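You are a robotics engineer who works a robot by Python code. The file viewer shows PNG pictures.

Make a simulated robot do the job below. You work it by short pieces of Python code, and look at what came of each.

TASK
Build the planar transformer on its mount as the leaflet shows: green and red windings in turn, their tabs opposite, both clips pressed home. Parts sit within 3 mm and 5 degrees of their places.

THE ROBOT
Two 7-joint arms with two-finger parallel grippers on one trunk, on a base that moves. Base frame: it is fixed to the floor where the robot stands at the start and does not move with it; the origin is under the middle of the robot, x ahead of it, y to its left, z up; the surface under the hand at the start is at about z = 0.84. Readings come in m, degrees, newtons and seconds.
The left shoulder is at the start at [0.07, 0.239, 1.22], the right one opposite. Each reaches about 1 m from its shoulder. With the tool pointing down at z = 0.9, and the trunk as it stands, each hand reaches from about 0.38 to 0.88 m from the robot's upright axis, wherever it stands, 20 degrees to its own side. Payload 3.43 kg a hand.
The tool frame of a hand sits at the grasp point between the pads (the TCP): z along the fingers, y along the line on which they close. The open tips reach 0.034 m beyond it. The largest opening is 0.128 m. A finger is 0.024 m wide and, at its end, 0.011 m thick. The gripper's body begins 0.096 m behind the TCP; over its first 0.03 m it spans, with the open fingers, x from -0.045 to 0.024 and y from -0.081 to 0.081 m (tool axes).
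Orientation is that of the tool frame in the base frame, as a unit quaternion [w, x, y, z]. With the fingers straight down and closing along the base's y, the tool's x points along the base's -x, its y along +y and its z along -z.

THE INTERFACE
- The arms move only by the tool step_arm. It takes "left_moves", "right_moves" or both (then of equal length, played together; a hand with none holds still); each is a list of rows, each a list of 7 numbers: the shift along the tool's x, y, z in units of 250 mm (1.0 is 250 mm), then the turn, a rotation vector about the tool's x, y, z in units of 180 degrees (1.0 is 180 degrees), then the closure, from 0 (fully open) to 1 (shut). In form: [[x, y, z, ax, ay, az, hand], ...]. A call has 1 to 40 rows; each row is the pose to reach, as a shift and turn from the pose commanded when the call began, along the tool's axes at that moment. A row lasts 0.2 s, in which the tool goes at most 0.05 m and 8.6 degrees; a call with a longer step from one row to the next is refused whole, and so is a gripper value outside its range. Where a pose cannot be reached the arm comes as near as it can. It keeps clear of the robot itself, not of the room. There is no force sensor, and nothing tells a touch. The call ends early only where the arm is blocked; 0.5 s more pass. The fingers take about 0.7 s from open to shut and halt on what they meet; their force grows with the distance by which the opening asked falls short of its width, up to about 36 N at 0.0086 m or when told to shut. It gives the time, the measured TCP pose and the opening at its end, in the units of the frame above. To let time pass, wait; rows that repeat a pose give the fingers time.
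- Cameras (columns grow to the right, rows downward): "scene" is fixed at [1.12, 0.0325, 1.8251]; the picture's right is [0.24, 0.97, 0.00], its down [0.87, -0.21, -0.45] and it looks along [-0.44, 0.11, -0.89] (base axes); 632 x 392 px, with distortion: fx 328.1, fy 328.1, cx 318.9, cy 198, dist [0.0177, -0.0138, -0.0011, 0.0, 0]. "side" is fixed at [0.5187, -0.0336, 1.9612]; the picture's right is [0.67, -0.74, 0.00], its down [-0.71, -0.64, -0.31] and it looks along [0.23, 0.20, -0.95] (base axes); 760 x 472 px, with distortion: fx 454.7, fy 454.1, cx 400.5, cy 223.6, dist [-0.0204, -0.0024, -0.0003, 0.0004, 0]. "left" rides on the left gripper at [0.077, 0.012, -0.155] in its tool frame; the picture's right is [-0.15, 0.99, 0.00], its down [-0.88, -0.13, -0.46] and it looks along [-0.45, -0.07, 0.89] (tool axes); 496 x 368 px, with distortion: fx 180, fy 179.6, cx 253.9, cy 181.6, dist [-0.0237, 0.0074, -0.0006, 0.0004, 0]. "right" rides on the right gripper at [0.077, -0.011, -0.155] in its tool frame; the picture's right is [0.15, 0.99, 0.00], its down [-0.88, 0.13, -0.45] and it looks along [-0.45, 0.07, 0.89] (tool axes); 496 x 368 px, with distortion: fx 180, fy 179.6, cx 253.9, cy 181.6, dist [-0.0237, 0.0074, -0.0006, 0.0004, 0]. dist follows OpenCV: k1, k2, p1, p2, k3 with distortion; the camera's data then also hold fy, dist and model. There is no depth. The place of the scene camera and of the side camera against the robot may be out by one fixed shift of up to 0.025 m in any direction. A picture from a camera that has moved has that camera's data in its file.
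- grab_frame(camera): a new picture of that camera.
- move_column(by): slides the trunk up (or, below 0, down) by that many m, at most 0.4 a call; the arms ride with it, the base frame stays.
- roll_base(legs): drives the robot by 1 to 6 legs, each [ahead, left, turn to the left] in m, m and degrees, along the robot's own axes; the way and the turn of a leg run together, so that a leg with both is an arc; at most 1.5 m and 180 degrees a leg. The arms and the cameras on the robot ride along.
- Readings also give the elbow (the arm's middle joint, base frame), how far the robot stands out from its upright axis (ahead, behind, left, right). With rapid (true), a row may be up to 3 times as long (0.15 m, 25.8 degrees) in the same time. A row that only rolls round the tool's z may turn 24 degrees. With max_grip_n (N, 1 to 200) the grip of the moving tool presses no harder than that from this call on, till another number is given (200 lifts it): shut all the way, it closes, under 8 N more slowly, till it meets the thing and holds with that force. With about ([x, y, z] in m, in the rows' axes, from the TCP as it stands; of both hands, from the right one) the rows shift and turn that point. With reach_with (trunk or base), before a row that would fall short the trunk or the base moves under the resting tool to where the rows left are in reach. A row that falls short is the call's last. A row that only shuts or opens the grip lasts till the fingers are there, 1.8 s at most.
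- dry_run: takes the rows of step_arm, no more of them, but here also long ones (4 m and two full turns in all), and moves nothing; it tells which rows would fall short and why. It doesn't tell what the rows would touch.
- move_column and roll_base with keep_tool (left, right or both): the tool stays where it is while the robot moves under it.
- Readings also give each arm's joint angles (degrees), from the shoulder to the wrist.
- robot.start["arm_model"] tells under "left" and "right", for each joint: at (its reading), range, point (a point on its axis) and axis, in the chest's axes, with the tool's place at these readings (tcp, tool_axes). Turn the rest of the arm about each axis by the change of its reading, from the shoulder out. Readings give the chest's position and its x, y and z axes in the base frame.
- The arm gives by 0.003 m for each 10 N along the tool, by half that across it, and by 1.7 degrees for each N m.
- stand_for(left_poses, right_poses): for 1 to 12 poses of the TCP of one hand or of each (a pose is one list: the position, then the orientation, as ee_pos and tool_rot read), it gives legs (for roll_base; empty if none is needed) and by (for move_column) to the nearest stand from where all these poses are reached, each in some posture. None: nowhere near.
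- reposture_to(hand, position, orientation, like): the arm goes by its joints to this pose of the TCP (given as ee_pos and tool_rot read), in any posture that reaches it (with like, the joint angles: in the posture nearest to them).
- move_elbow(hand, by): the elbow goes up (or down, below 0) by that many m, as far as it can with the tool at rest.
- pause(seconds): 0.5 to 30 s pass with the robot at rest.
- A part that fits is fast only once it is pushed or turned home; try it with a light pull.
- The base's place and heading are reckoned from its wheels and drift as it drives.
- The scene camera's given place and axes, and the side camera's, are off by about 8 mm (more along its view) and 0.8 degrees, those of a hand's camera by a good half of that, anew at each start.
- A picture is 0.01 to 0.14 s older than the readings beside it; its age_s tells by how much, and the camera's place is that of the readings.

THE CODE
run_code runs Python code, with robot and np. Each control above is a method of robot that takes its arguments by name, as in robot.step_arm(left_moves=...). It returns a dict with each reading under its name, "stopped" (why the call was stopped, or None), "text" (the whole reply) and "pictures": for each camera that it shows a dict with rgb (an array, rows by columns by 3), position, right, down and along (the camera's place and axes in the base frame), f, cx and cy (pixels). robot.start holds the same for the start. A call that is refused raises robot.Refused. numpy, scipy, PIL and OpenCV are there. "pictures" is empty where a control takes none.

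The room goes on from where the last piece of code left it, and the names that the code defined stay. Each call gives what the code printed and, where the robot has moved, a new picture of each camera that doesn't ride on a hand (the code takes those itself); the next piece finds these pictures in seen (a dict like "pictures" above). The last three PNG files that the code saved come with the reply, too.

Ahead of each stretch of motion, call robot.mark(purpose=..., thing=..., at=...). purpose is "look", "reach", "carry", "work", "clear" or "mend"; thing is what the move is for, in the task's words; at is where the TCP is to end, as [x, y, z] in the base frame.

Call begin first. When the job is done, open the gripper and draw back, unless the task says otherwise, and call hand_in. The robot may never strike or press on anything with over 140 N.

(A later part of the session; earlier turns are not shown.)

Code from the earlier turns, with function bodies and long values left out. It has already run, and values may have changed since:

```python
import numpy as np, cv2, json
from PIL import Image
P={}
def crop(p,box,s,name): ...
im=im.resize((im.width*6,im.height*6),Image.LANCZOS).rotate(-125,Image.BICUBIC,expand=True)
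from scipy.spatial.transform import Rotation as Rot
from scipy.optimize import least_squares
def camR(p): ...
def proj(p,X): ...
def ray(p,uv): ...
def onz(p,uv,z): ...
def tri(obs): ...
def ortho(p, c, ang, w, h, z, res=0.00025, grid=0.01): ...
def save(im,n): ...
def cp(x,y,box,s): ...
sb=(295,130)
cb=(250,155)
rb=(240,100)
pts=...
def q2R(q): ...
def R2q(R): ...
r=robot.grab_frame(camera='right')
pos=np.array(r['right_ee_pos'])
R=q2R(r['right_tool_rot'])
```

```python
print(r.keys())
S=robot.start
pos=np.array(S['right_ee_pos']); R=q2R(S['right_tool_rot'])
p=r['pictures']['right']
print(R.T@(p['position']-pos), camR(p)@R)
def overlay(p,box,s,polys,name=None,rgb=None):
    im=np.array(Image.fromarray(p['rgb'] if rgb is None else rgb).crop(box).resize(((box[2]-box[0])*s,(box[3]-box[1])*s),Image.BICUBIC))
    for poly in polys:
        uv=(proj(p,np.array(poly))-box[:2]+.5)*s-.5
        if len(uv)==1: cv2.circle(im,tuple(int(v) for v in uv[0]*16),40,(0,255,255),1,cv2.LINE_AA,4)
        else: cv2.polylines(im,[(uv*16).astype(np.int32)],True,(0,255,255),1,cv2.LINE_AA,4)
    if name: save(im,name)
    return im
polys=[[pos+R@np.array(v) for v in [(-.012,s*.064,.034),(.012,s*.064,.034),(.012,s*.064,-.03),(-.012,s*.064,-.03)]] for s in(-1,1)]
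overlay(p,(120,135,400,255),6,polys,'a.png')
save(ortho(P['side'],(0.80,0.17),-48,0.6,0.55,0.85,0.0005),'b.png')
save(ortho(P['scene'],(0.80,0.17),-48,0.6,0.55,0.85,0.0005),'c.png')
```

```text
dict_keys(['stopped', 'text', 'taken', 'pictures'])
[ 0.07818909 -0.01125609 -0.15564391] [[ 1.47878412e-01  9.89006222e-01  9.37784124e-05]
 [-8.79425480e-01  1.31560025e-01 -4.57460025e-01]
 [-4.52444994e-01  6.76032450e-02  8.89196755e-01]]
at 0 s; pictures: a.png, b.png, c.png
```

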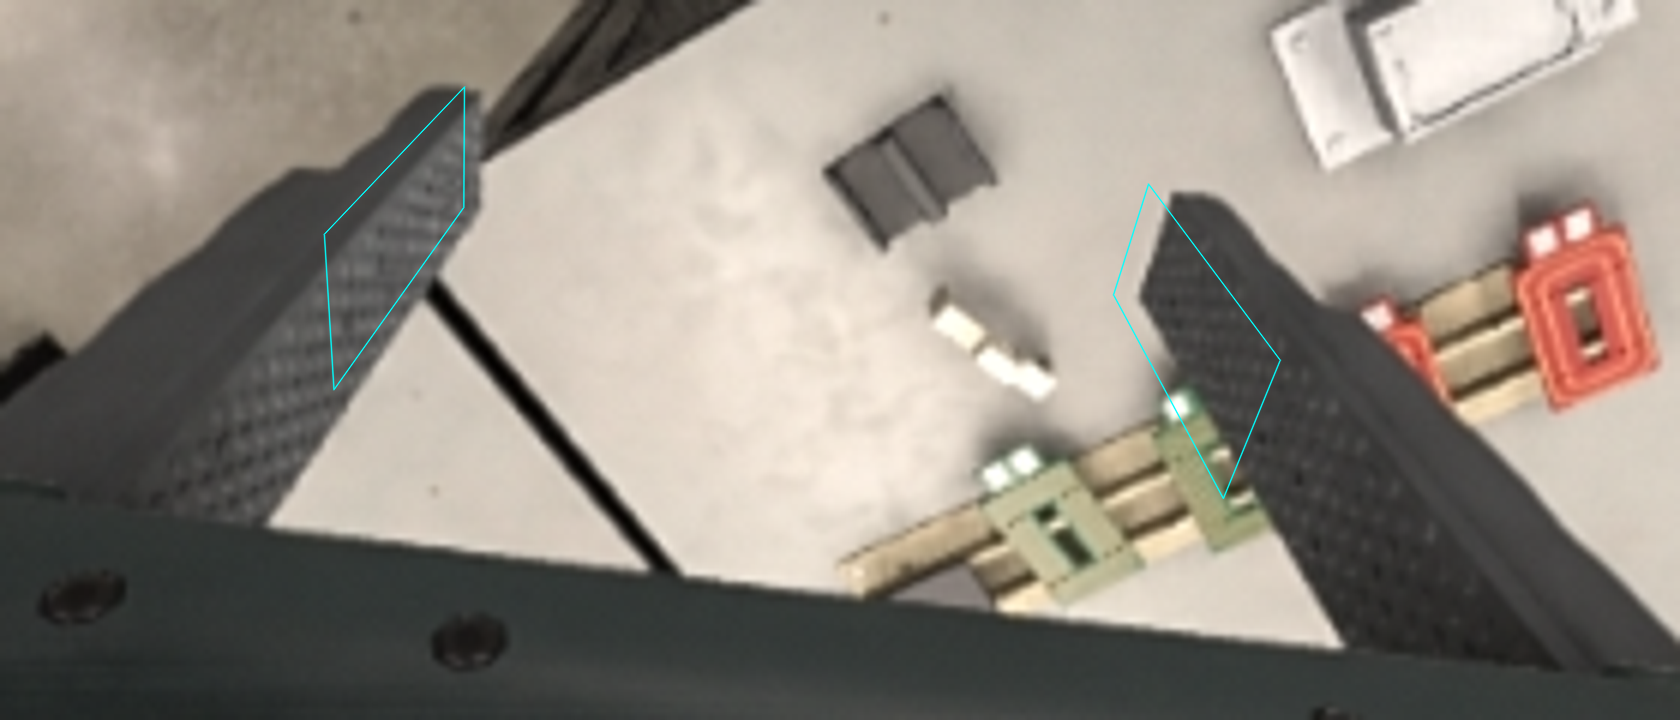

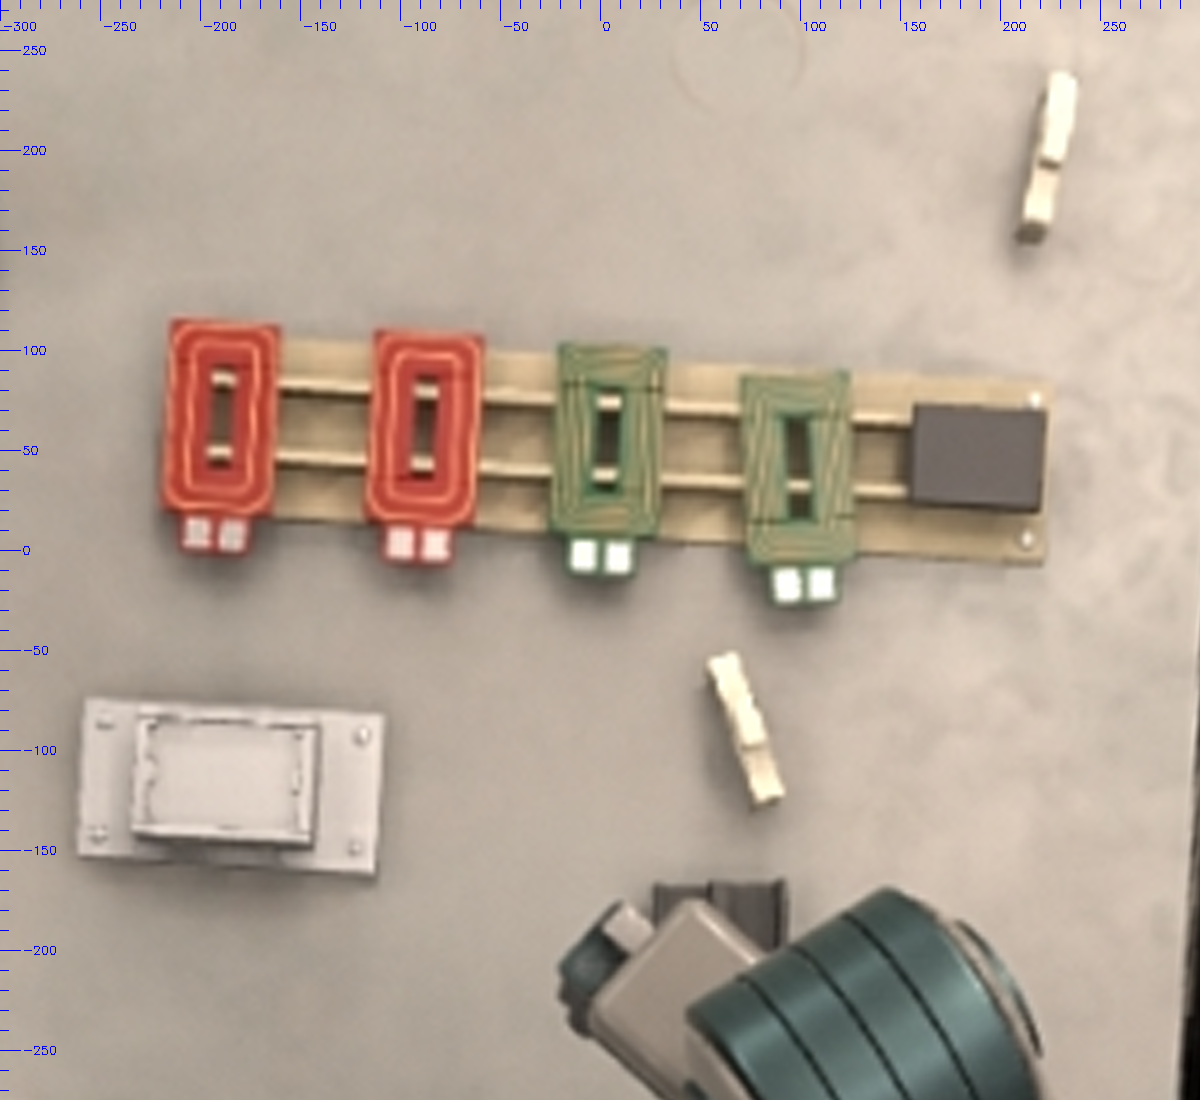

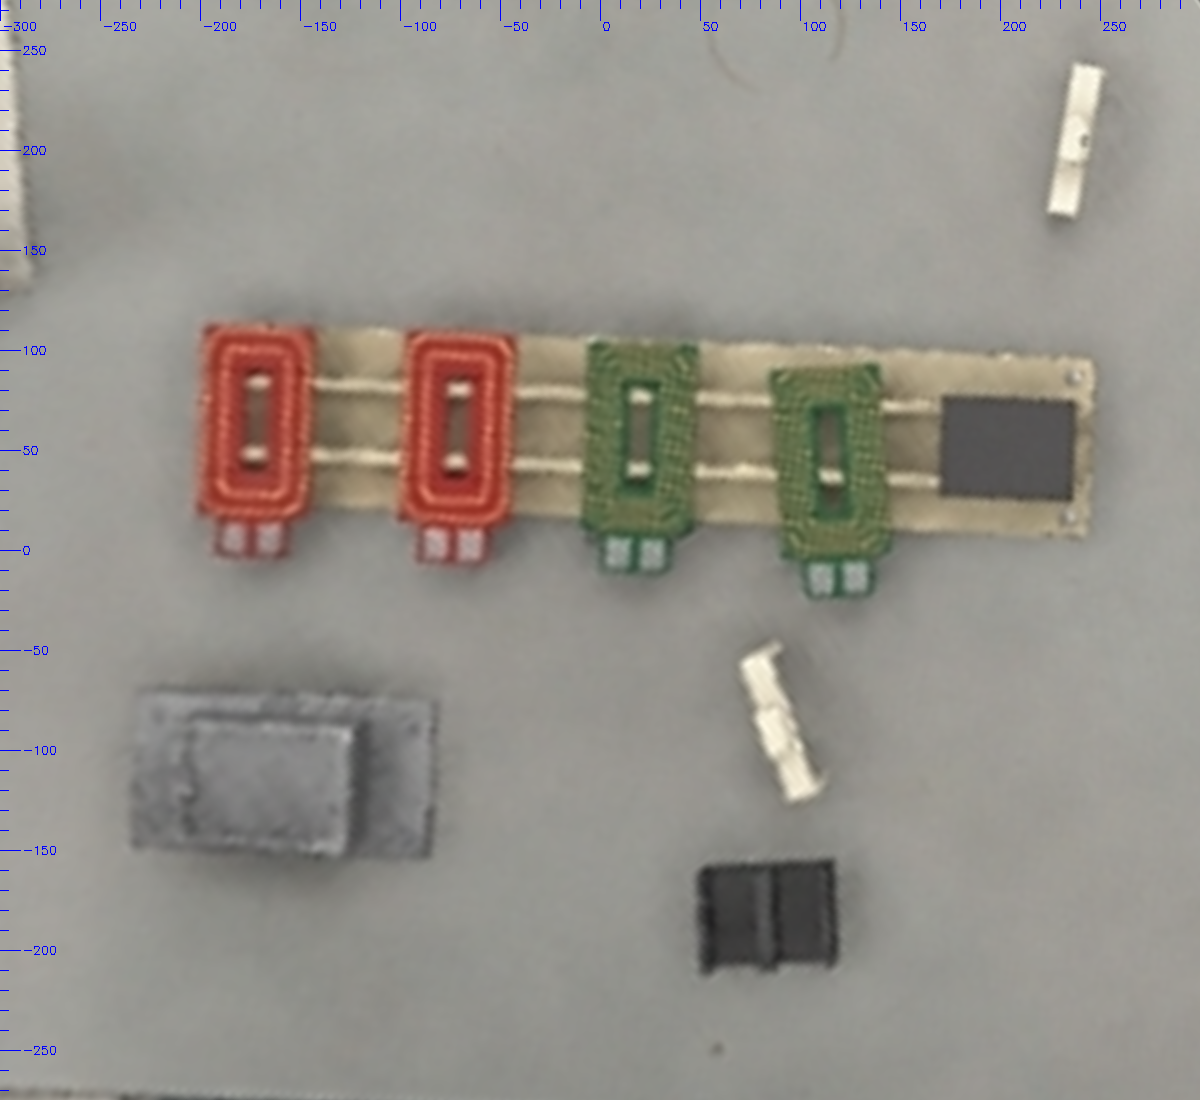

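```python
AM=S['arm_model']['right']
def fk(q):
    Rm=np.eye(3); t=np.zeros(3); pts=[]
    for i in range(7):
        ax=np.array(AM['axis'][i]); ax=ax/np.linalg.norm(ax); pt=np.array(AM['point'][i])
        pts.append(Rm@pt+t)
        Ri=Rot.from_rotvec(ax*np.radians(q[i]-AM['at'][i])).as_matrix()
        t=t+Rm@(pt-Ri@pt); Rm=Rm@Ri
    return Rm@np.array(AM['tcp'])+t, Rm@np.array(AM['tool_axes']).T, pts
def Rdown(psi):
    a=np.radians(psi); x=np.array([np.cos(a),np.sin(a),0]); z=np.array([0,0,-1.]); return np.c_[x,np.cross(z,x),z]
lo=np.array(AM['range'])[:,0]; hi=np.array(AM['range'])[:,1]
def ik(X,Rt,q0):
    def f(q):
        p_,R_,_=fk(q); return np.r_[(p_-X)*1000,np.degrees(Rot.from_matrix(R_@Rt.T).as_rotvec())*3,(q-q0)[:6]*0.004]
    s=least_squares(f,np.clip(q0,lo+1,hi-1),bounds=(lo,hi)); return s.x,np.linalg.norm(s.fun[:6])
e1=np.array([np.cos(np.radians(-48)),np.sin(np.radians(-48))]); e2=np.array([-e1[1],e1[0]])
ab=lambda a,b:np.array([.8,.17])+e1*a/1000+e2*b/1000
W0={'mount':ab(-175,-115),'E':ab(72,-186),'r1':ab(-181,66),'r2':ab(-80,62),'g1':ab(12,57),'g2':ab(105,44),'I':ab(195,49),'c1':ab(82,-88),'c2':ab(230,202)}
print(W0)
seq=[('E',180),('mount',180),('g1',90),('mount',90),('r2',90),('mount',0),('mount',-90),('g2',-90),('mount',-90),('r1',-90),('mount',0),('mount',90),('I',90),('mount',90),('c1',105),('mount',0),('c2',82),('mount',0)]
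def test(ca,cb,head,dz=0):
    c=ab(ca,cb); h=np.radians(head); Rb=np.array([[np.cos(h),-np.sin(h)],[np.sin(h),np.cos(h)]])
    q=np.array(AM['at']); print('stand',c,head)
    for k,psi in seq:
        xy=Rb.T@(W0[k]-c); X=np.r_[xy-[0.005,0.002],0.89-1.22-dz]
        q,e=ik(X,Rdown(psi+39-head),q); print(k,psi,np.round(xy,2),np.round(q),round(e,1),np.round(fk(q)[2][3],2))
test(-200,-580,45)
# table edge
print(onz(P['side'],[(88,329),(538,356)],0.84), onz(P['scene'],[(382,68),(197,272)],0.84))
```

```text
{'mount': array([0.59744049, 0.22310032]), 'E': array([ 0.70995247, -0.00796472]), 'r1': array([0.72793492, 0.34867183]), 'r2': array([0.79254453, 0.27093768]), 'g1': array([0.85038882, 0.19922271]), 'g2': array([0.90295709, 0.12141154]), 'I': array([0.96689456, 0.05787416]), 'c1': array([0.78947197, 0.05017863]), 'c2': array([1.10401529, 0.13424107])}
stand [ 0.23514988 -0.06946679] 45
E 180 [ 0.38 -0.29] [  75.   65.  -93.  141. -106.   85.  -97.] 0.0 [ 0.27 -0.61 -0.06]
mount 180 [ 0.46 -0.05] [  78.   25.  -92.  120. -103.   89.  -78.] 0.0 [ 0.46 -0.39 -0.08]
g1 90 [ 0.63 -0.25] [ 79.  42. -88.  96. -99.  86. -29.] 0.0 [ 0.4  -0.5  -0.07]
mount 90 [ 0.46 -0.05] [  78.   25.  -92.  120. -103.   89.   12.] 0.0 [ 0.46 -0.39 -0.08]
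r2 90 [ 0.63 -0.15] [ 79.  31. -88.  93. -99.  87. -22.] 0.0 [ 0.44 -0.44 -0.07]
mount 0 [ 0.46 -0.05] [  78.   25.  -92.  120. -103.   89.  102.] 0.0 [ 0.46 -0.39 -0.08]
mount -90 [ 0.46 -0.05] [  50.   21.  -58.  120. -117.  115.  172.] 23.1 [ 0.39 -0.36 -0.25]
g2 -90 [ 0.61 -0.34] [  50.   44.  -44.   98. -116.  109.  135.] 0.0 [ 0.33 -0.52 -0.19]
mount -90 [ 0.46 -0.05] [  50.   21.  -58.  120. -117.  115.  172.] 23.1 [ 0.39 -0.36 -0.25]
r1 -90 [ 0.64 -0.05] [  60.   13.  -57.   85. -123.  110.  153.] 0.0 [ 0.44 -0.31 -0.19]
mount 0 [ 0.46 -0.05] [  55.   20.  -64.  120. -115.  115.   93.] 0.0 [ 0.41 -0.36 -0.22]
mount 90 [ 0.46 -0.05] [  55.   20.  -64.  120. -115.  115.    3.] 0.0 [ 0.41 -0.36 -0.22]
I 90 [ 0.61 -0.43] [  52.   53.  -47.   93. -111.  102.  -54.] 0.0 [ 0.3  -0.57 -0.15]
mount 90 [ 0.46 -0.05] [  56.   21.  -66.  120. -113.  113.    4.] 0.0 [ 0.42 -0.36 -0.21]
c1 105 [ 0.48 -0.31] [  49.   56.  -54.  124. -108.  103.  -39.] 0.0 [ 0.28 -0.58 -0.16]
mount 0 [ 0.46 -0.05] [  58.   21.  -68.  120. -113.  112.   95.] 0.0 [ 0.42 -0.37 -0.21]
c2 82 [ 0.76 -0.47] [  71.   36.  -58.   45. -115.   94.  -72.] 0.0 [ 0.42 -0.47 -0.1 ]
mount 0 [ 0.46 -0.05] [  64.   23.  -75.  120. -109.  105.   97.] 0.0 [ 0.43 -0.38 -0.17]
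[[ 0.0763263   0.59372498  0.84      ]
 [ 0.75936709 -0.25644274  0.84      ]] [[ 0.10126778  0.55483928  0.84      ]
 [ 0.78895247 -0.26487195  0.84      ]]
at 0 s; pictures: none, as the robot has not moved
```

```python
seq=[('E',180),('mount',180),('g1',90),('mount',90),('r2',0),('r2',-90),('mount',90),('g2',90),('mount',90),('r1',0),('r1',-90),('mount',90),('I',90),('mount',90),('c1',105),('mount',0),('c2',82),('mount',0)]
test(-170,-605,55)
print(ab(-170,-605)@[.772,.635])
print(tri([(P['side'],(297,183)),(P['scene'],(419,195))]), tri([(P['side'],(274,74)),(P['scene'],(500,174))]), tri([(P['side'],(85,84)),(P['scene'],(538,72))]))
```

```text
stand [ 0.23664518 -0.1084894 ] 55
E 180 [ 0.35 -0.33] [  75.   73.  -95.  144. -107.   83.  -91.] 0.0 [ 0.22 -0.64 -0.04]
mount 180 [ 0.48 -0.11] [  79.   32.  -93.  121. -102.   87.  -75.] 0.0 [ 0.44 -0.44 -0.07]
g1 90 [ 0.6  -0.33] [ 79.  52. -89.  99. -98.  84. -26.] 0.0 [ 0.35 -0.56 -0.05]
mount 90 [ 0.48 -0.11] [  79.   32.  -93.  121. -102.   87.   15.] 0.0 [ 0.44 -0.44 -0.07]
r2 0 [ 0.63 -0.24] [ 80.  41. -89.  95. -98.  85.  71.] 0.0 [ 0.41 -0.5  -0.06]
r2 -90 [ 0.63 -0.24] [ 80.  41. -89.  95. -98.  85. 161.] 0.0 [ 0.41 -0.5  -0.06]
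mount 90 [ 0.48 -0.11] [  79.   32.  -93.  121. -102.   88.   15.] 0.0 [ 0.44 -0.44 -0.07]
g2 90 [ 0.57 -0.41] [ 79.  62. -89. 102. -97.  82. -34.] 0.0 [ 0.29 -0.6  -0.04]
mount 90 [ 0.48 -0.11] [  79.   32.  -93.  121. -102.   87.   15.] 0.0 [ 0.44 -0.44 -0.07]
r1 0 [ 0.66 -0.14] [ 80.  28. -89.  87. -98.  86.  75.] 0.0 [ 0.45 -0.41 -0.06]
r1 -90 [ 0.66 -0.14] [ 80.  28. -89.  87. -98.  86. 165.] 0.0 [ 0.45 -0.41 -0.06]
mount 90 [ 0.48 -0.11] [  79.   32.  -93.  121. -102.   87.   15.] 0.0 [ 0.44 -0.44 -0.07]
I 90 [ 0.56 -0.5 ] [ 79.  70. -90.  97. -95.  80. -46.] 0.0 [ 0.24 -0.63 -0.04]
mount 90 [ 0.48 -0.11] [  80.   32.  -94.  121. -102.   87.   15.] 0.0 [ 0.44 -0.44 -0.07]
c1 105 [ 0.45 -0.36] [  79.   69.  -94.  127. -102.   81.  -30.] 0.0 [ 0.24 -0.63 -0.04]
mount 0 [ 0.48 -0.11] [  80.   32.  -94.  121. -102.   86.  106.] 0.0 [ 0.44 -0.44 -0.07]
c2 82 [ 0.7  -0.57] [ 80.  51. -87.  53. -92.  83. -64.] 0.0 [ 0.36 -0.55 -0.05]
mount 0 [ 0.48 -0.11] [  79.   32.  -93.  121. -102.   87.  105.] 0.0 [ 0.44 -0.44 -0.07]
0.11379931024636213
(array([0.69087021, 0.49834964, 0.81391305]), [array([0.82, 0.82]), array([ 0.86, -0.33])]) (array([0.79986066, 0.60031119, 1.08958877]), [array([1.11, 1.4 ]), array([ 1.51, -0.62])]) (array([0.49617968, 0.88722201, 1.09873453]), [array([2.92, 3.11]), array([ 2.85, -1.71])])
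at 0 s; pictures: none, as the robot has not moved
```

```python
seq=[('E',180),('mount',180),('g1',90),('mount',90),('r2',0),('r2',-90),('r1',-90),('mount',90),('I',90),('c1',105),('c2',82),('mount',0)]
test(-220,-615,48); test(-200,-615,49)
```

```text
stand [ 0.1957572  -0.07802346] 48
E 180 [ 0.4  -0.34] [  76.   70.  -93.  137. -105.   83. -103.] 0.0 [ 0.24 -0.63 -0.04]
mount 180 [ 0.49 -0.1 ] [  79.   31.  -93.  118. -102.   87.  -83.] 0.0 [ 0.44 -0.43 -0.07]
g1 90 [ 0.64 -0.3 ] [ 80.  45. -89.  91. -97.  84. -35.] 0.0 [ 0.38 -0.52 -0.06]
mount 90 [ 0.49 -0.1 ] [  79.   31.  -93.  118. -102.   87.    7.] 0.0 [ 0.44 -0.43 -0.07]
r2 0 [ 0.66 -0.21] [ 80.  35. -89.  89. -98.  85.  63.] 0.0 [ 0.43 -0.46 -0.06]
r2 -90 [ 0.66 -0.21] [ 80.  35. -89.  89. -98.  85. 153.] 0.0 [ 0.43 -0.46 -0.06]
r1 -90 [ 0.67 -0.11] [ 80.  23. -89.  82. -98.  86. 158.] 0.0 [ 0.47 -0.38 -0.07]
mount 90 [ 0.49 -0.1 ] [  79.   31.  -93.  118. -102.   87.    7.] 0.0 [ 0.44 -0.43 -0.07]
I 90 [ 0.62 -0.48] [ 79.  61. -88.  86. -95.  82. -55.] 0.0 [ 0.3  -0.6  -0.04]
c1 105 [ 0.49 -0.36] [  77.   65.  -90.  120. -100.   83.  -40.] 0.0 [ 0.27 -0.61 -0.05]
c2 82 [ 0.77 -0.53] [ 81.  34. -84.  26. -94.  84. -81.] 0.0 [ 0.43 -0.45 -0.05]
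mount 0 [ 0.49 -0.1 ] [  79.   31.  -92.  118. -102.   88.   97.] 0.0 [ 0.44 -0.43 -0.07]
stand [ 0.20913981 -0.09288636] 49
E 180 [ 0.39 -0.32] [  76.   69.  -93.  138. -105.   83. -100.] 0.0 [ 0.25 -0.63 -0.05]
mount 180 [ 0.49 -0.09] [  79.   29.  -92.  117. -102.   88.  -81.] 0.0 [ 0.45 -0.42 -0.07]
g1 90 [ 0.64 -0.29] [ 79.  45. -88.  92. -98.  85. -32.] 0.0 [ 0.39 -0.52 -0.06]
mount 90 [ 0.49 -0.09] [  79.   29.  -92.  117. -102.   88.    8.] 0.0 [ 0.45 -0.42 -0.07]
r2 0 [ 0.66 -0.2 ] [ 80.  35. -88.  89. -98.  86.  64.] 0.0 [ 0.43 -0.46 -0.06]
r2 -90 [ 0.66 -0.2 ] [ 80.  35. -88.  89. -98.  86. 154.] 0.0 [ 0.43 -0.46 -0.06]
r1 -90 [ 0.67 -0.1 ] [ 80.  23. -89.  81. -98.  86. 159.] 0.0 [ 0.47 -0.37 -0.07]
mount 90 [ 0.49 -0.09] [  79.   29.  -92.  117. -102.   88.    9.] 0.0 [ 0.45 -0.42 -0.07]
I 90 [ 0.61 -0.47] [ 79.  61. -88.  89. -95.  82. -52.] 0.0 [ 0.3  -0.6  -0.04]
c1 105 [ 0.49 -0.34] [  77.   64.  -90.  121. -101.   83.  -37.] 0.0 [ 0.28 -0.61 -0.05]
c2 82 [ 0.76 -0.53] [ 80.  37. -84.  34. -94.  84. -76.] 0.0 [ 0.42 -0.47 -0.06]
mount 0 [ 0.49 -0.09] [  79.   29.  -92.  118. -102.   88.   98.] 0.0 [ 0.45 -0.42 -0.08]
at 0 s; pictures: none, as the robot has not moved
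```

```python
robot.mark(purpose='reach',thing='E core (stand at the bench)',at=[0.645,0.325,1.176])
r=robot.roll_base(legs=[[0.157,-0.181,50]])
print(r['text'])
ST=r
LOG=[]
def snap(tag,cam='right'):
    p=robot.grab_frame(camera=cam)['pictures'][cam]
    p=dict(p); p['tag']=tag; p['pos']=np.array(ST[cam+'_ee_pos']); p['R']=q2R(ST[cam+'_tool_rot']); p['gap']=ST[cam+'_finger_gap']; p['q']=ST[cam+'_joint angles']
    LOG.append(p); return p
p0=dict(P['right']); p0['pos']=np.array(S['right_ee_pos']); p0['R']=q2R(S['right_tool_rot'])
p1=snap('stand')
print(p1['R'].T@(p1['position']-p1['pos']), camR(p1)@p1['R'])
crop(p1,(0,0,496,368),3,'a.png')
```

```text
t: 2.8
left_ee_pos: [0.1732, 0.5213, 1.1357]
left_tool_rot: [-0.001, -0.432, 0.902, -0.001]
left_finger_gap: 0.1279
left_joint angles: [-18.5, 121.2, 23.7, 119.8, 117.0, -77.6, 38.4]
left_elbow: [-0.1455, 0.4176, 1.433]
right_ee_pos: [0.6365, 0.3324, 1.177]
right_tool_rot: [0.0, -0.432, 0.902, -0.001]
right_finger_gap: 0.128
right_joint angles: [102.3, 20.8, -77.6, 91.1, -77.9, 106.2, -106.7]
right_elbow: [0.79, 0.0427, 1.3149]
trunk travel left (down, up): [-0.7, 0.24]
robot x, y, heading: [0.2148, -0.0971, 51.5]
stands out: [0.647, 0.299, 0.69, 0.435]
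chest position: [0.2147, -0.0909, 1.2191]
chest axes: [[0.6272, 0.7788, -0.0034], [-0.7788, 0.6272, -0.0017], [0.0008, 0.0037, 1.0]]
[ 0.07733425 -0.01040856 -0.15491474] [[ 1.45100819e-01  9.89341347e-01 -5.59025883e-04]
 [-8.81308678e-01  1.28915805e-01 -4.54494696e-01]
 [-4.49561302e-01  6.65742917e-02  8.90793377e-01]]
at 3 s; pictures: scene, side, a.png
```

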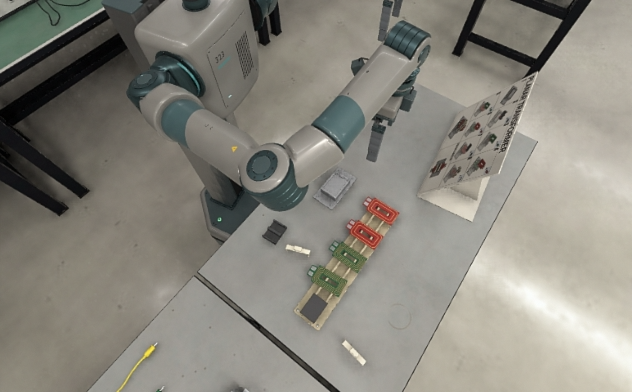

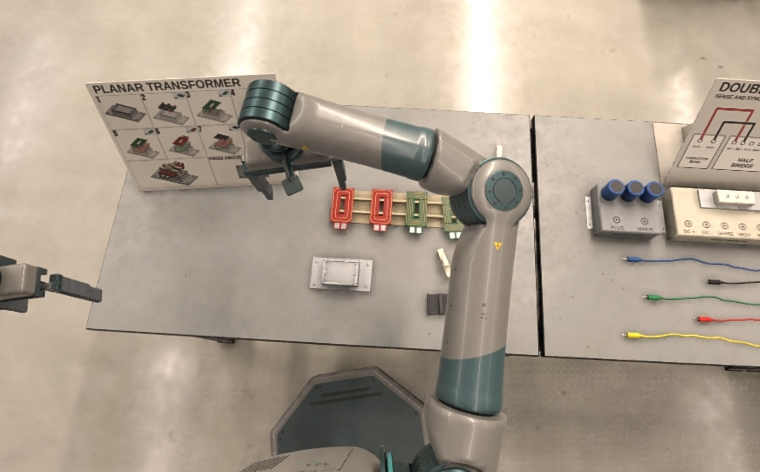

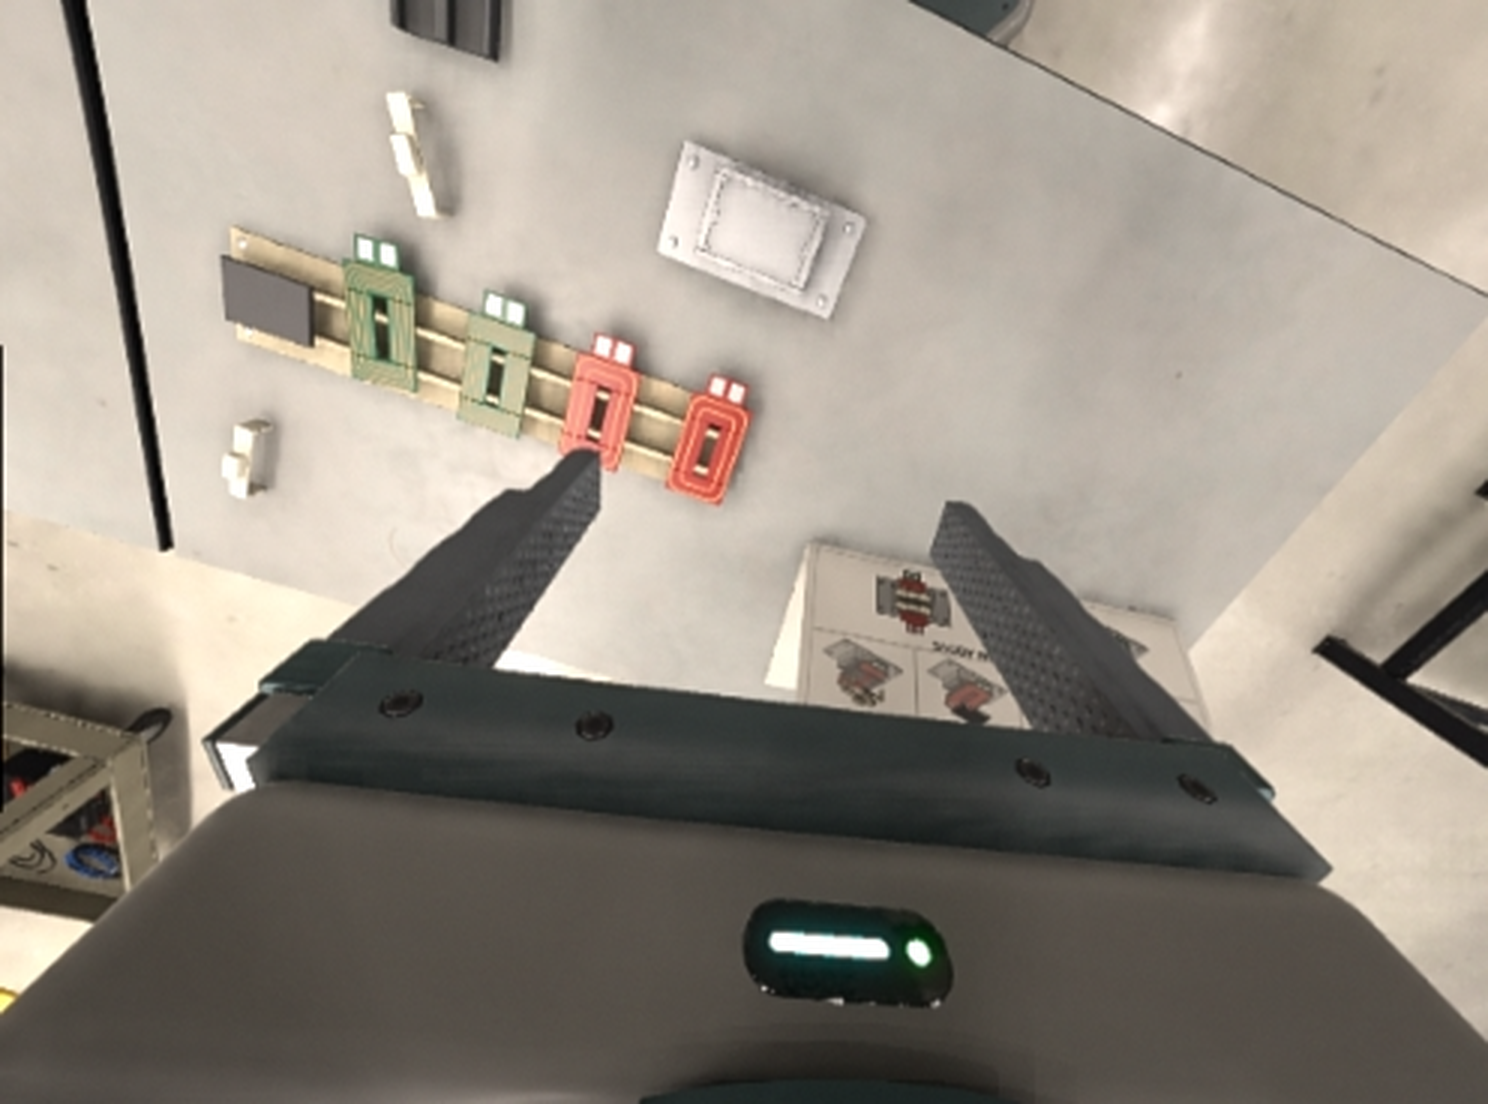

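```python
def avg(cam,n=6):
    ps=[robot.grab_frame(camera=cam)['pictures'][cam] for i in range(n)]
    print(cam,'frame diff',np.std(ps[0]['rgb'].astype(float)-ps[-1]['rgb']), ps[0]['position']-ps[-1]['position'])
    p=dict(ps[0]); p['rgb']=np.mean([q['rgb'] for q in ps],0).round().astype(np.uint8); return p
sd=avg('side'); pr=avg('right')
crop(sd,(85,85,255,195),9,'a.png')
im=Image.fromarray(pr['rgb']).crop((255,175,345,245)); im.resize((im.width*12,im.height*12),Image.LANCZOS).rotate(180).save('b.png')
crop(pr,(60,0,300,175),7,'c.png')
```

```text
side frame diff 1.1598882608371077 [0. 0. 0.]
right frame diff 1.413480670420048 [0. 0. 0.]
at 3 s; pictures: a.png, b.png, c.png
```

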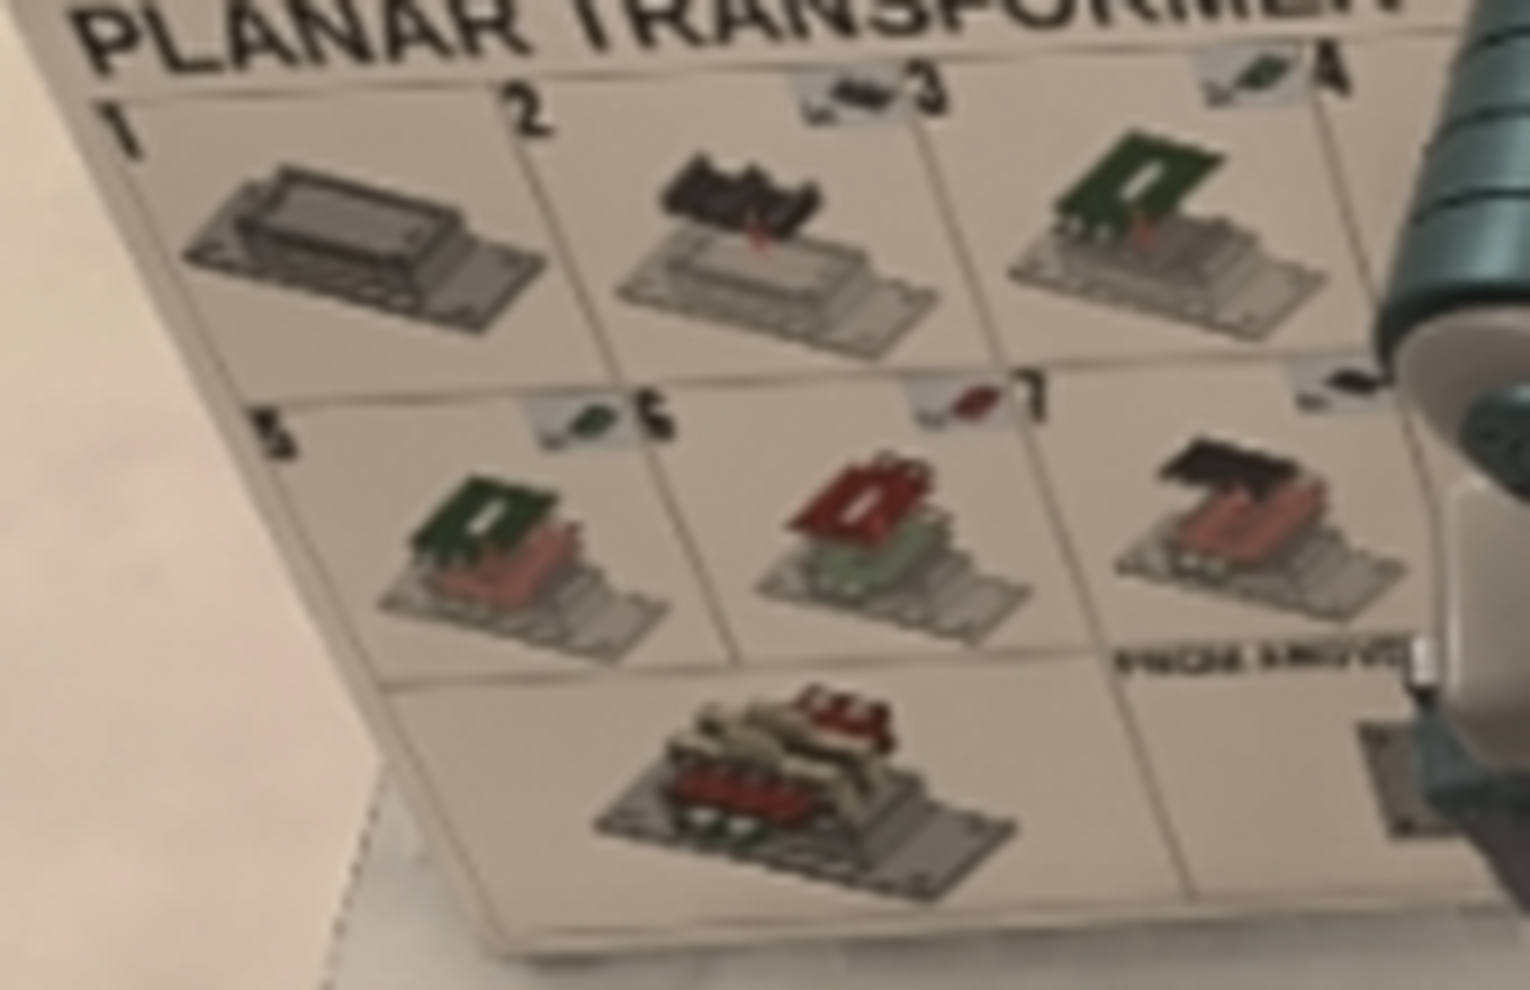

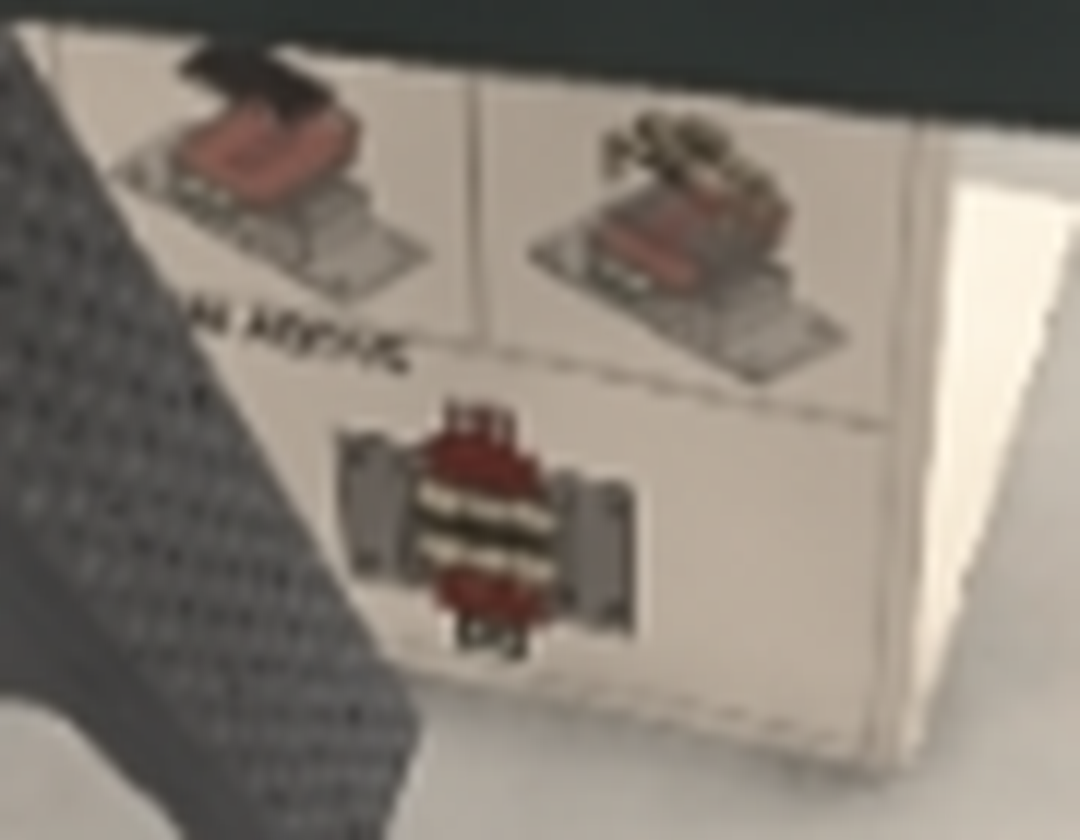

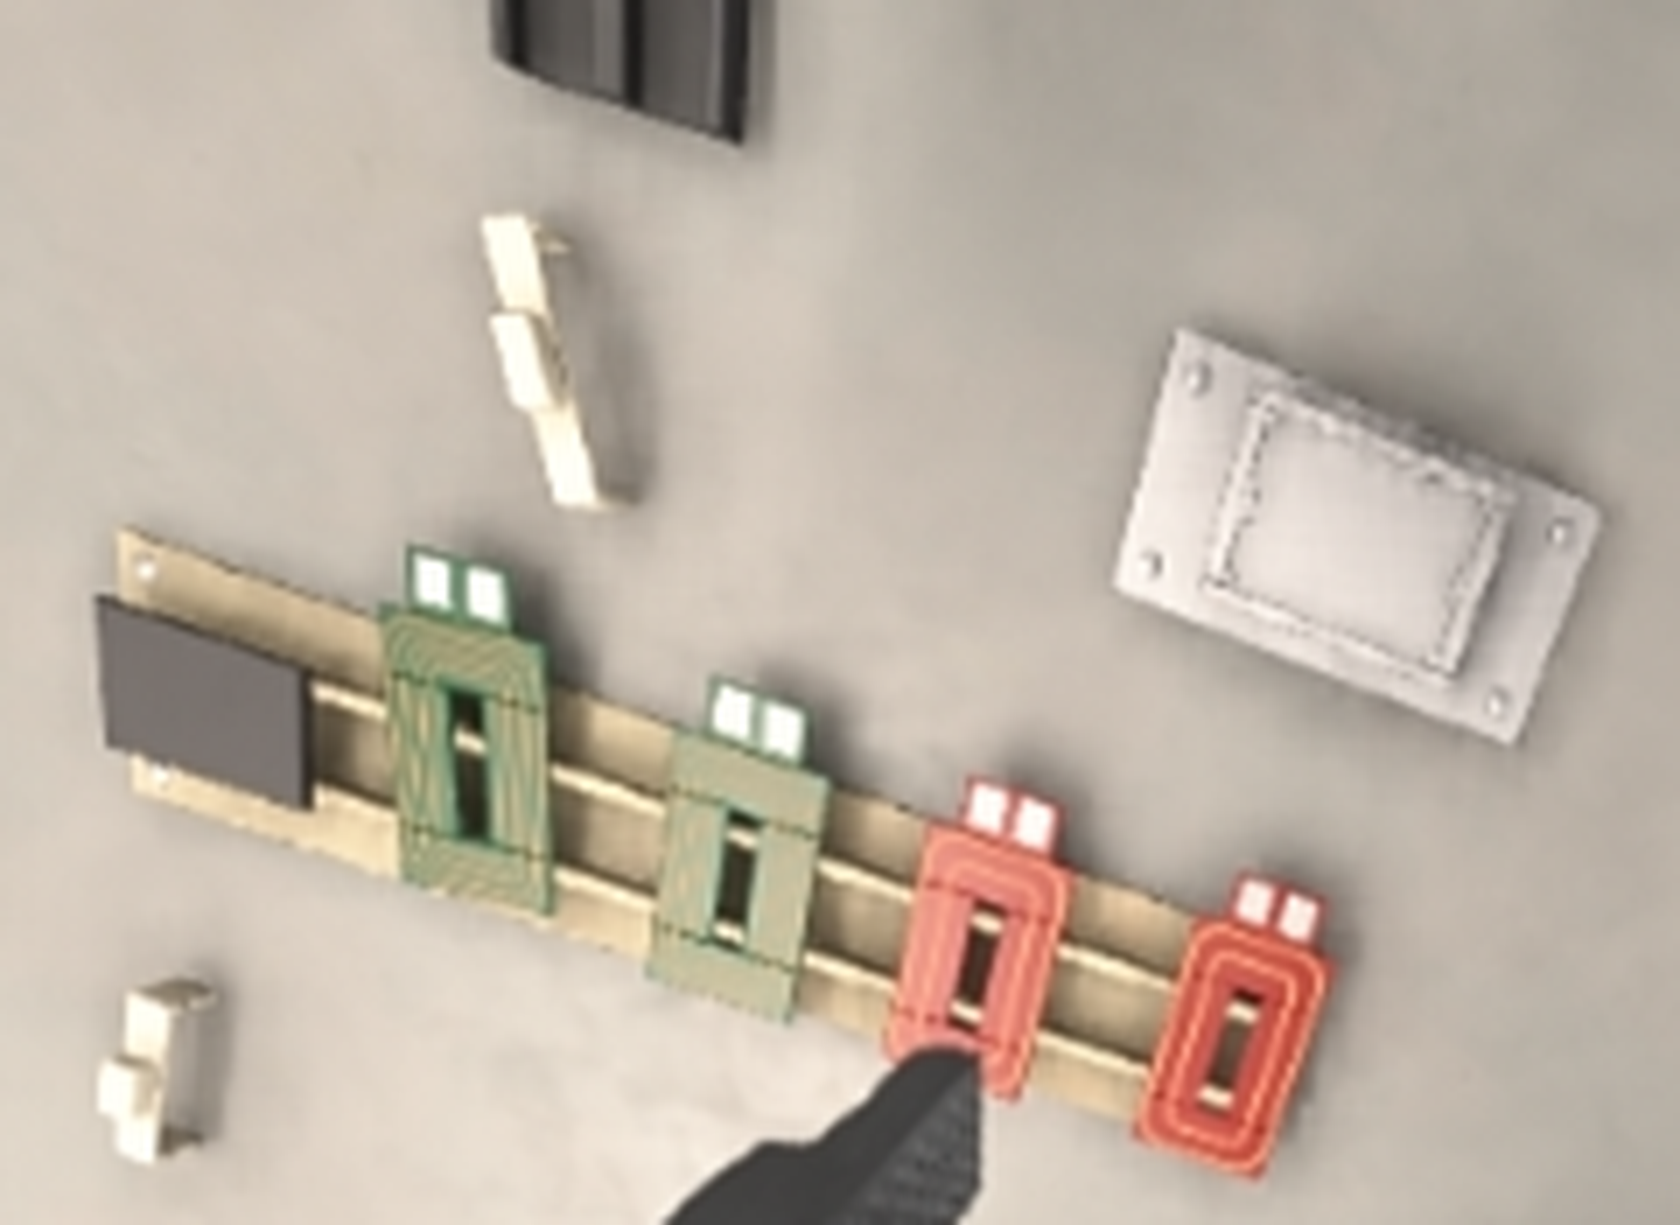

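```python
R0=Rdown(180)
Rm_nom=R0.T@camR(P['right']).T   # camera axes (columns) in tool frame
u_,_,vt=np.linalg.svd(Rm_nom); Rm_nom=u_@vt
tm_nom=np.array([0.0773,-0.0112,-0.1553])
def tool_from_cam(p):
    Rc=camR(p).T; u_,_,vt=np.linalg.svd(Rc); Rc=u_@vt
    Rt=Rc@Rm_nom.T; return np.array(p['position'])-Rt@tm_nom,Rt
def yaw(R): return np.degrees(np.arctan2(R[1,0],R[0,0]))
def tilt(R): return np.round(np.degrees(R[:2,2]),2)
def snap(tag,cam='right',n=4):
    ps=[robot.grab_frame(camera=cam)['pictures'][cam] for i in range(n)]
    p=dict(ps[-1]); p['rgb']=np.mean([q['rgb'] for q in ps[1:]],0).round().astype(np.uint8)
    p['tag']=tag; p['pos']=np.array(ST[cam+'_ee_pos']); p['R']=q2R(ST[cam+'_tool_rot']); p['gap']=ST[cam+'_finger_gap']; p['q']=ST[cam+'_joint angles']
    p['T'],p['TR']=tool_from_cam(p)
    print(tag,'#',len(LOG),'read',p['pos'],'cam->',np.round(p['T'],4),'yaw %.2f/%.2f'%(yaw(p['R']),yaw(p['TR'])),'tilt',tilt(p['R']),tilt(p['TR']),'gap',p['gap'],'q',p['q'])
    LOG.append(p); return p
p1['T'],p1['TR']=tool_from_cam(p1); p0['T'],p0['TR']=tool_from_cam(p0)
print(p1['T'],yaw(p1['TR']),tilt(p1['TR']))
CMD={'p':p1['T'].copy(),'R':p1['TR'].copy(),'g':0.0}
def rows_from(poses):
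    rows=[]
    for X,Rr,g in poses:
        d=CMD['R'].T@(X-CMD['p']); rv=Rot.from_matrix(CMD['R'].T@Rr).as_rotvec()
        rows.append([float(v) for v in np.r_[d/0.25,rv/np.pi,g]])
    return rows
def send(poses,**kw):
    global ST
    r=robot.step_arm(right_moves=rows_from(poses),**kw); ST=r
    CMD['p'],CMD['R'],CMD['g']=np.array(poses[-1][0]),poses[-1][1],poses[-1][2]
    print('t',r['t'],'stopped',r['stopped'],'cmd',np.round(CMD['p'],4),'read',r['right_ee_pos'],'gap',r['right_finger_gap'])
    if r['stopped']: print(r['text'])
    return r
def plan(way,psi=None,dpsi=None,g=None,v=0.045,w=8.0,nmin=2,cut=0.03,grange=(0,1),trange=(0,1),Rend=None):
    # polyline with rounded corners, eased; turn about the vertical by dpsi
    pts=[CMD['p']]+[np.array(x,float) for x in way]
    dense=[pts[0]]
    for i in range(1,len(pts)-1):
        a,b,c=pts[i-1],pts[i],pts[i+1]; la=np.linalg.norm(b-a); lc=np.linalg.norm(c-b)
        s=b+(a-b)/la*min(cut,la/2); e=b+(c-b)/lc*min(cut,lc/2)
        dense+=[(1-t)**2*s+2*t*(1-t)*b+t*t*e for t in np.linspace(0,1,12)]
    dense.append(pts[-1]); dense=np.array(dense)
    L=np.r_[0,np.cumsum(np.linalg.norm(np.diff(dense,axis=0),axis=1)+1e-9)]
    y0=yaw(CMD['R'])
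    if dpsi is None: dpsi=0 if psi is None else (psi-y0+180)%360-180
    R1=Rdown(y0+dpsi) if Rend is None else Rend
    res=Rot.from_matrix((Rot.from_euler('z',dpsi,degrees=True).as_matrix()@CMD['R']).T@R1).as_rotvec()
    n0=max(L[-1]/v,abs(dpsi)/w/(trange[1]-trange[0]))
    n=max(nmin,int(np.ceil(n0))+2)
    sp=np.minimum(1,np.minimum(np.arange(1,n+1),np.arange(n,0,-1))/2.5); s=np.cumsum(sp)/sp.sum()
    g0=CMD['g']; g=g0 if g is None else g
    cl=lambda t,r_:min(1,max(0,(t-r_[0])/(r_[1]-r_[0])))
    return [(np.array([np.interp(t*L[-1],L,dense[:,k]) for k in range(3)]),Rot.from_euler('z',dpsi*cl(t,trange),degrees=True).as_matrix()@CMD['R']@Rot.from_rotvec(res*t).as_matrix(),g0+(g-g0)*cl(t,grange)) for t in s]
def go(way,grip=None,**kw):
    return send(plan(way,**kw),**({} if grip is None else {'max_grip_n':grip}))
def gcl(gap): return 1-gap/0.128
b=(60,0)
print(onz(p1,[cp(1178,328,b,7),cp(1603,505,b,7),cp(1520,746,b,7),cp(1113,587,b,7)],0.844))
print(onz(p1,[cp(740,145,b,7),cp(490,55,b,7)],0.852))
```

```text
[0.6357517  0.33268494 1.17650597] -128.86436240578004 [-0.01 -0.16]
[[0.60134402 0.16003281 0.844     ]
 [0.50649403 0.27224214 0.844     ]
 [0.56478153 0.32493394 0.844     ]
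 [0.66132611 0.20919878 0.844     ]]
[[0.68810947 0.05815306 0.852     ]
 [0.73656596 0.00586536 0.852     ]]
at 3 s; pictures: none, as the robot has not moved
```

```python
robot.mark(purpose='reach',thing='E core',at=[0.693,0.016,0.878])
go([[0.635,0.205,0.985]],psi=-140)
p2=snap('past mount')
crop(p2,(0,0,496,368),3,'a.png')
c=proj(p2,[0.5835,0.2416,0.86]).astype(int); print(c)
crop(p2,(c[0]-70,c[1]-55,c[0]+70,c[1]+55),10,'b.png')
```

```text
t 5.6 stopped None cmd [0.635 0.205 0.985] read [0.6365, 0.2042, 0.9834] gap 0.128
past mount # 1 read [0.6365 0.2042 0.9834] cam-> [0.636  0.203  0.9824] yaw -139.87/-139.87 tilt [-0.23  0.28] [-0.2   0.18] gap 0.128 q [91.1, 37.8, -91.3, 122.2, -89.8, 88.7, -84.6]
[294 141]
at 6 s; pictures: scene, side, a.png, b.png
```

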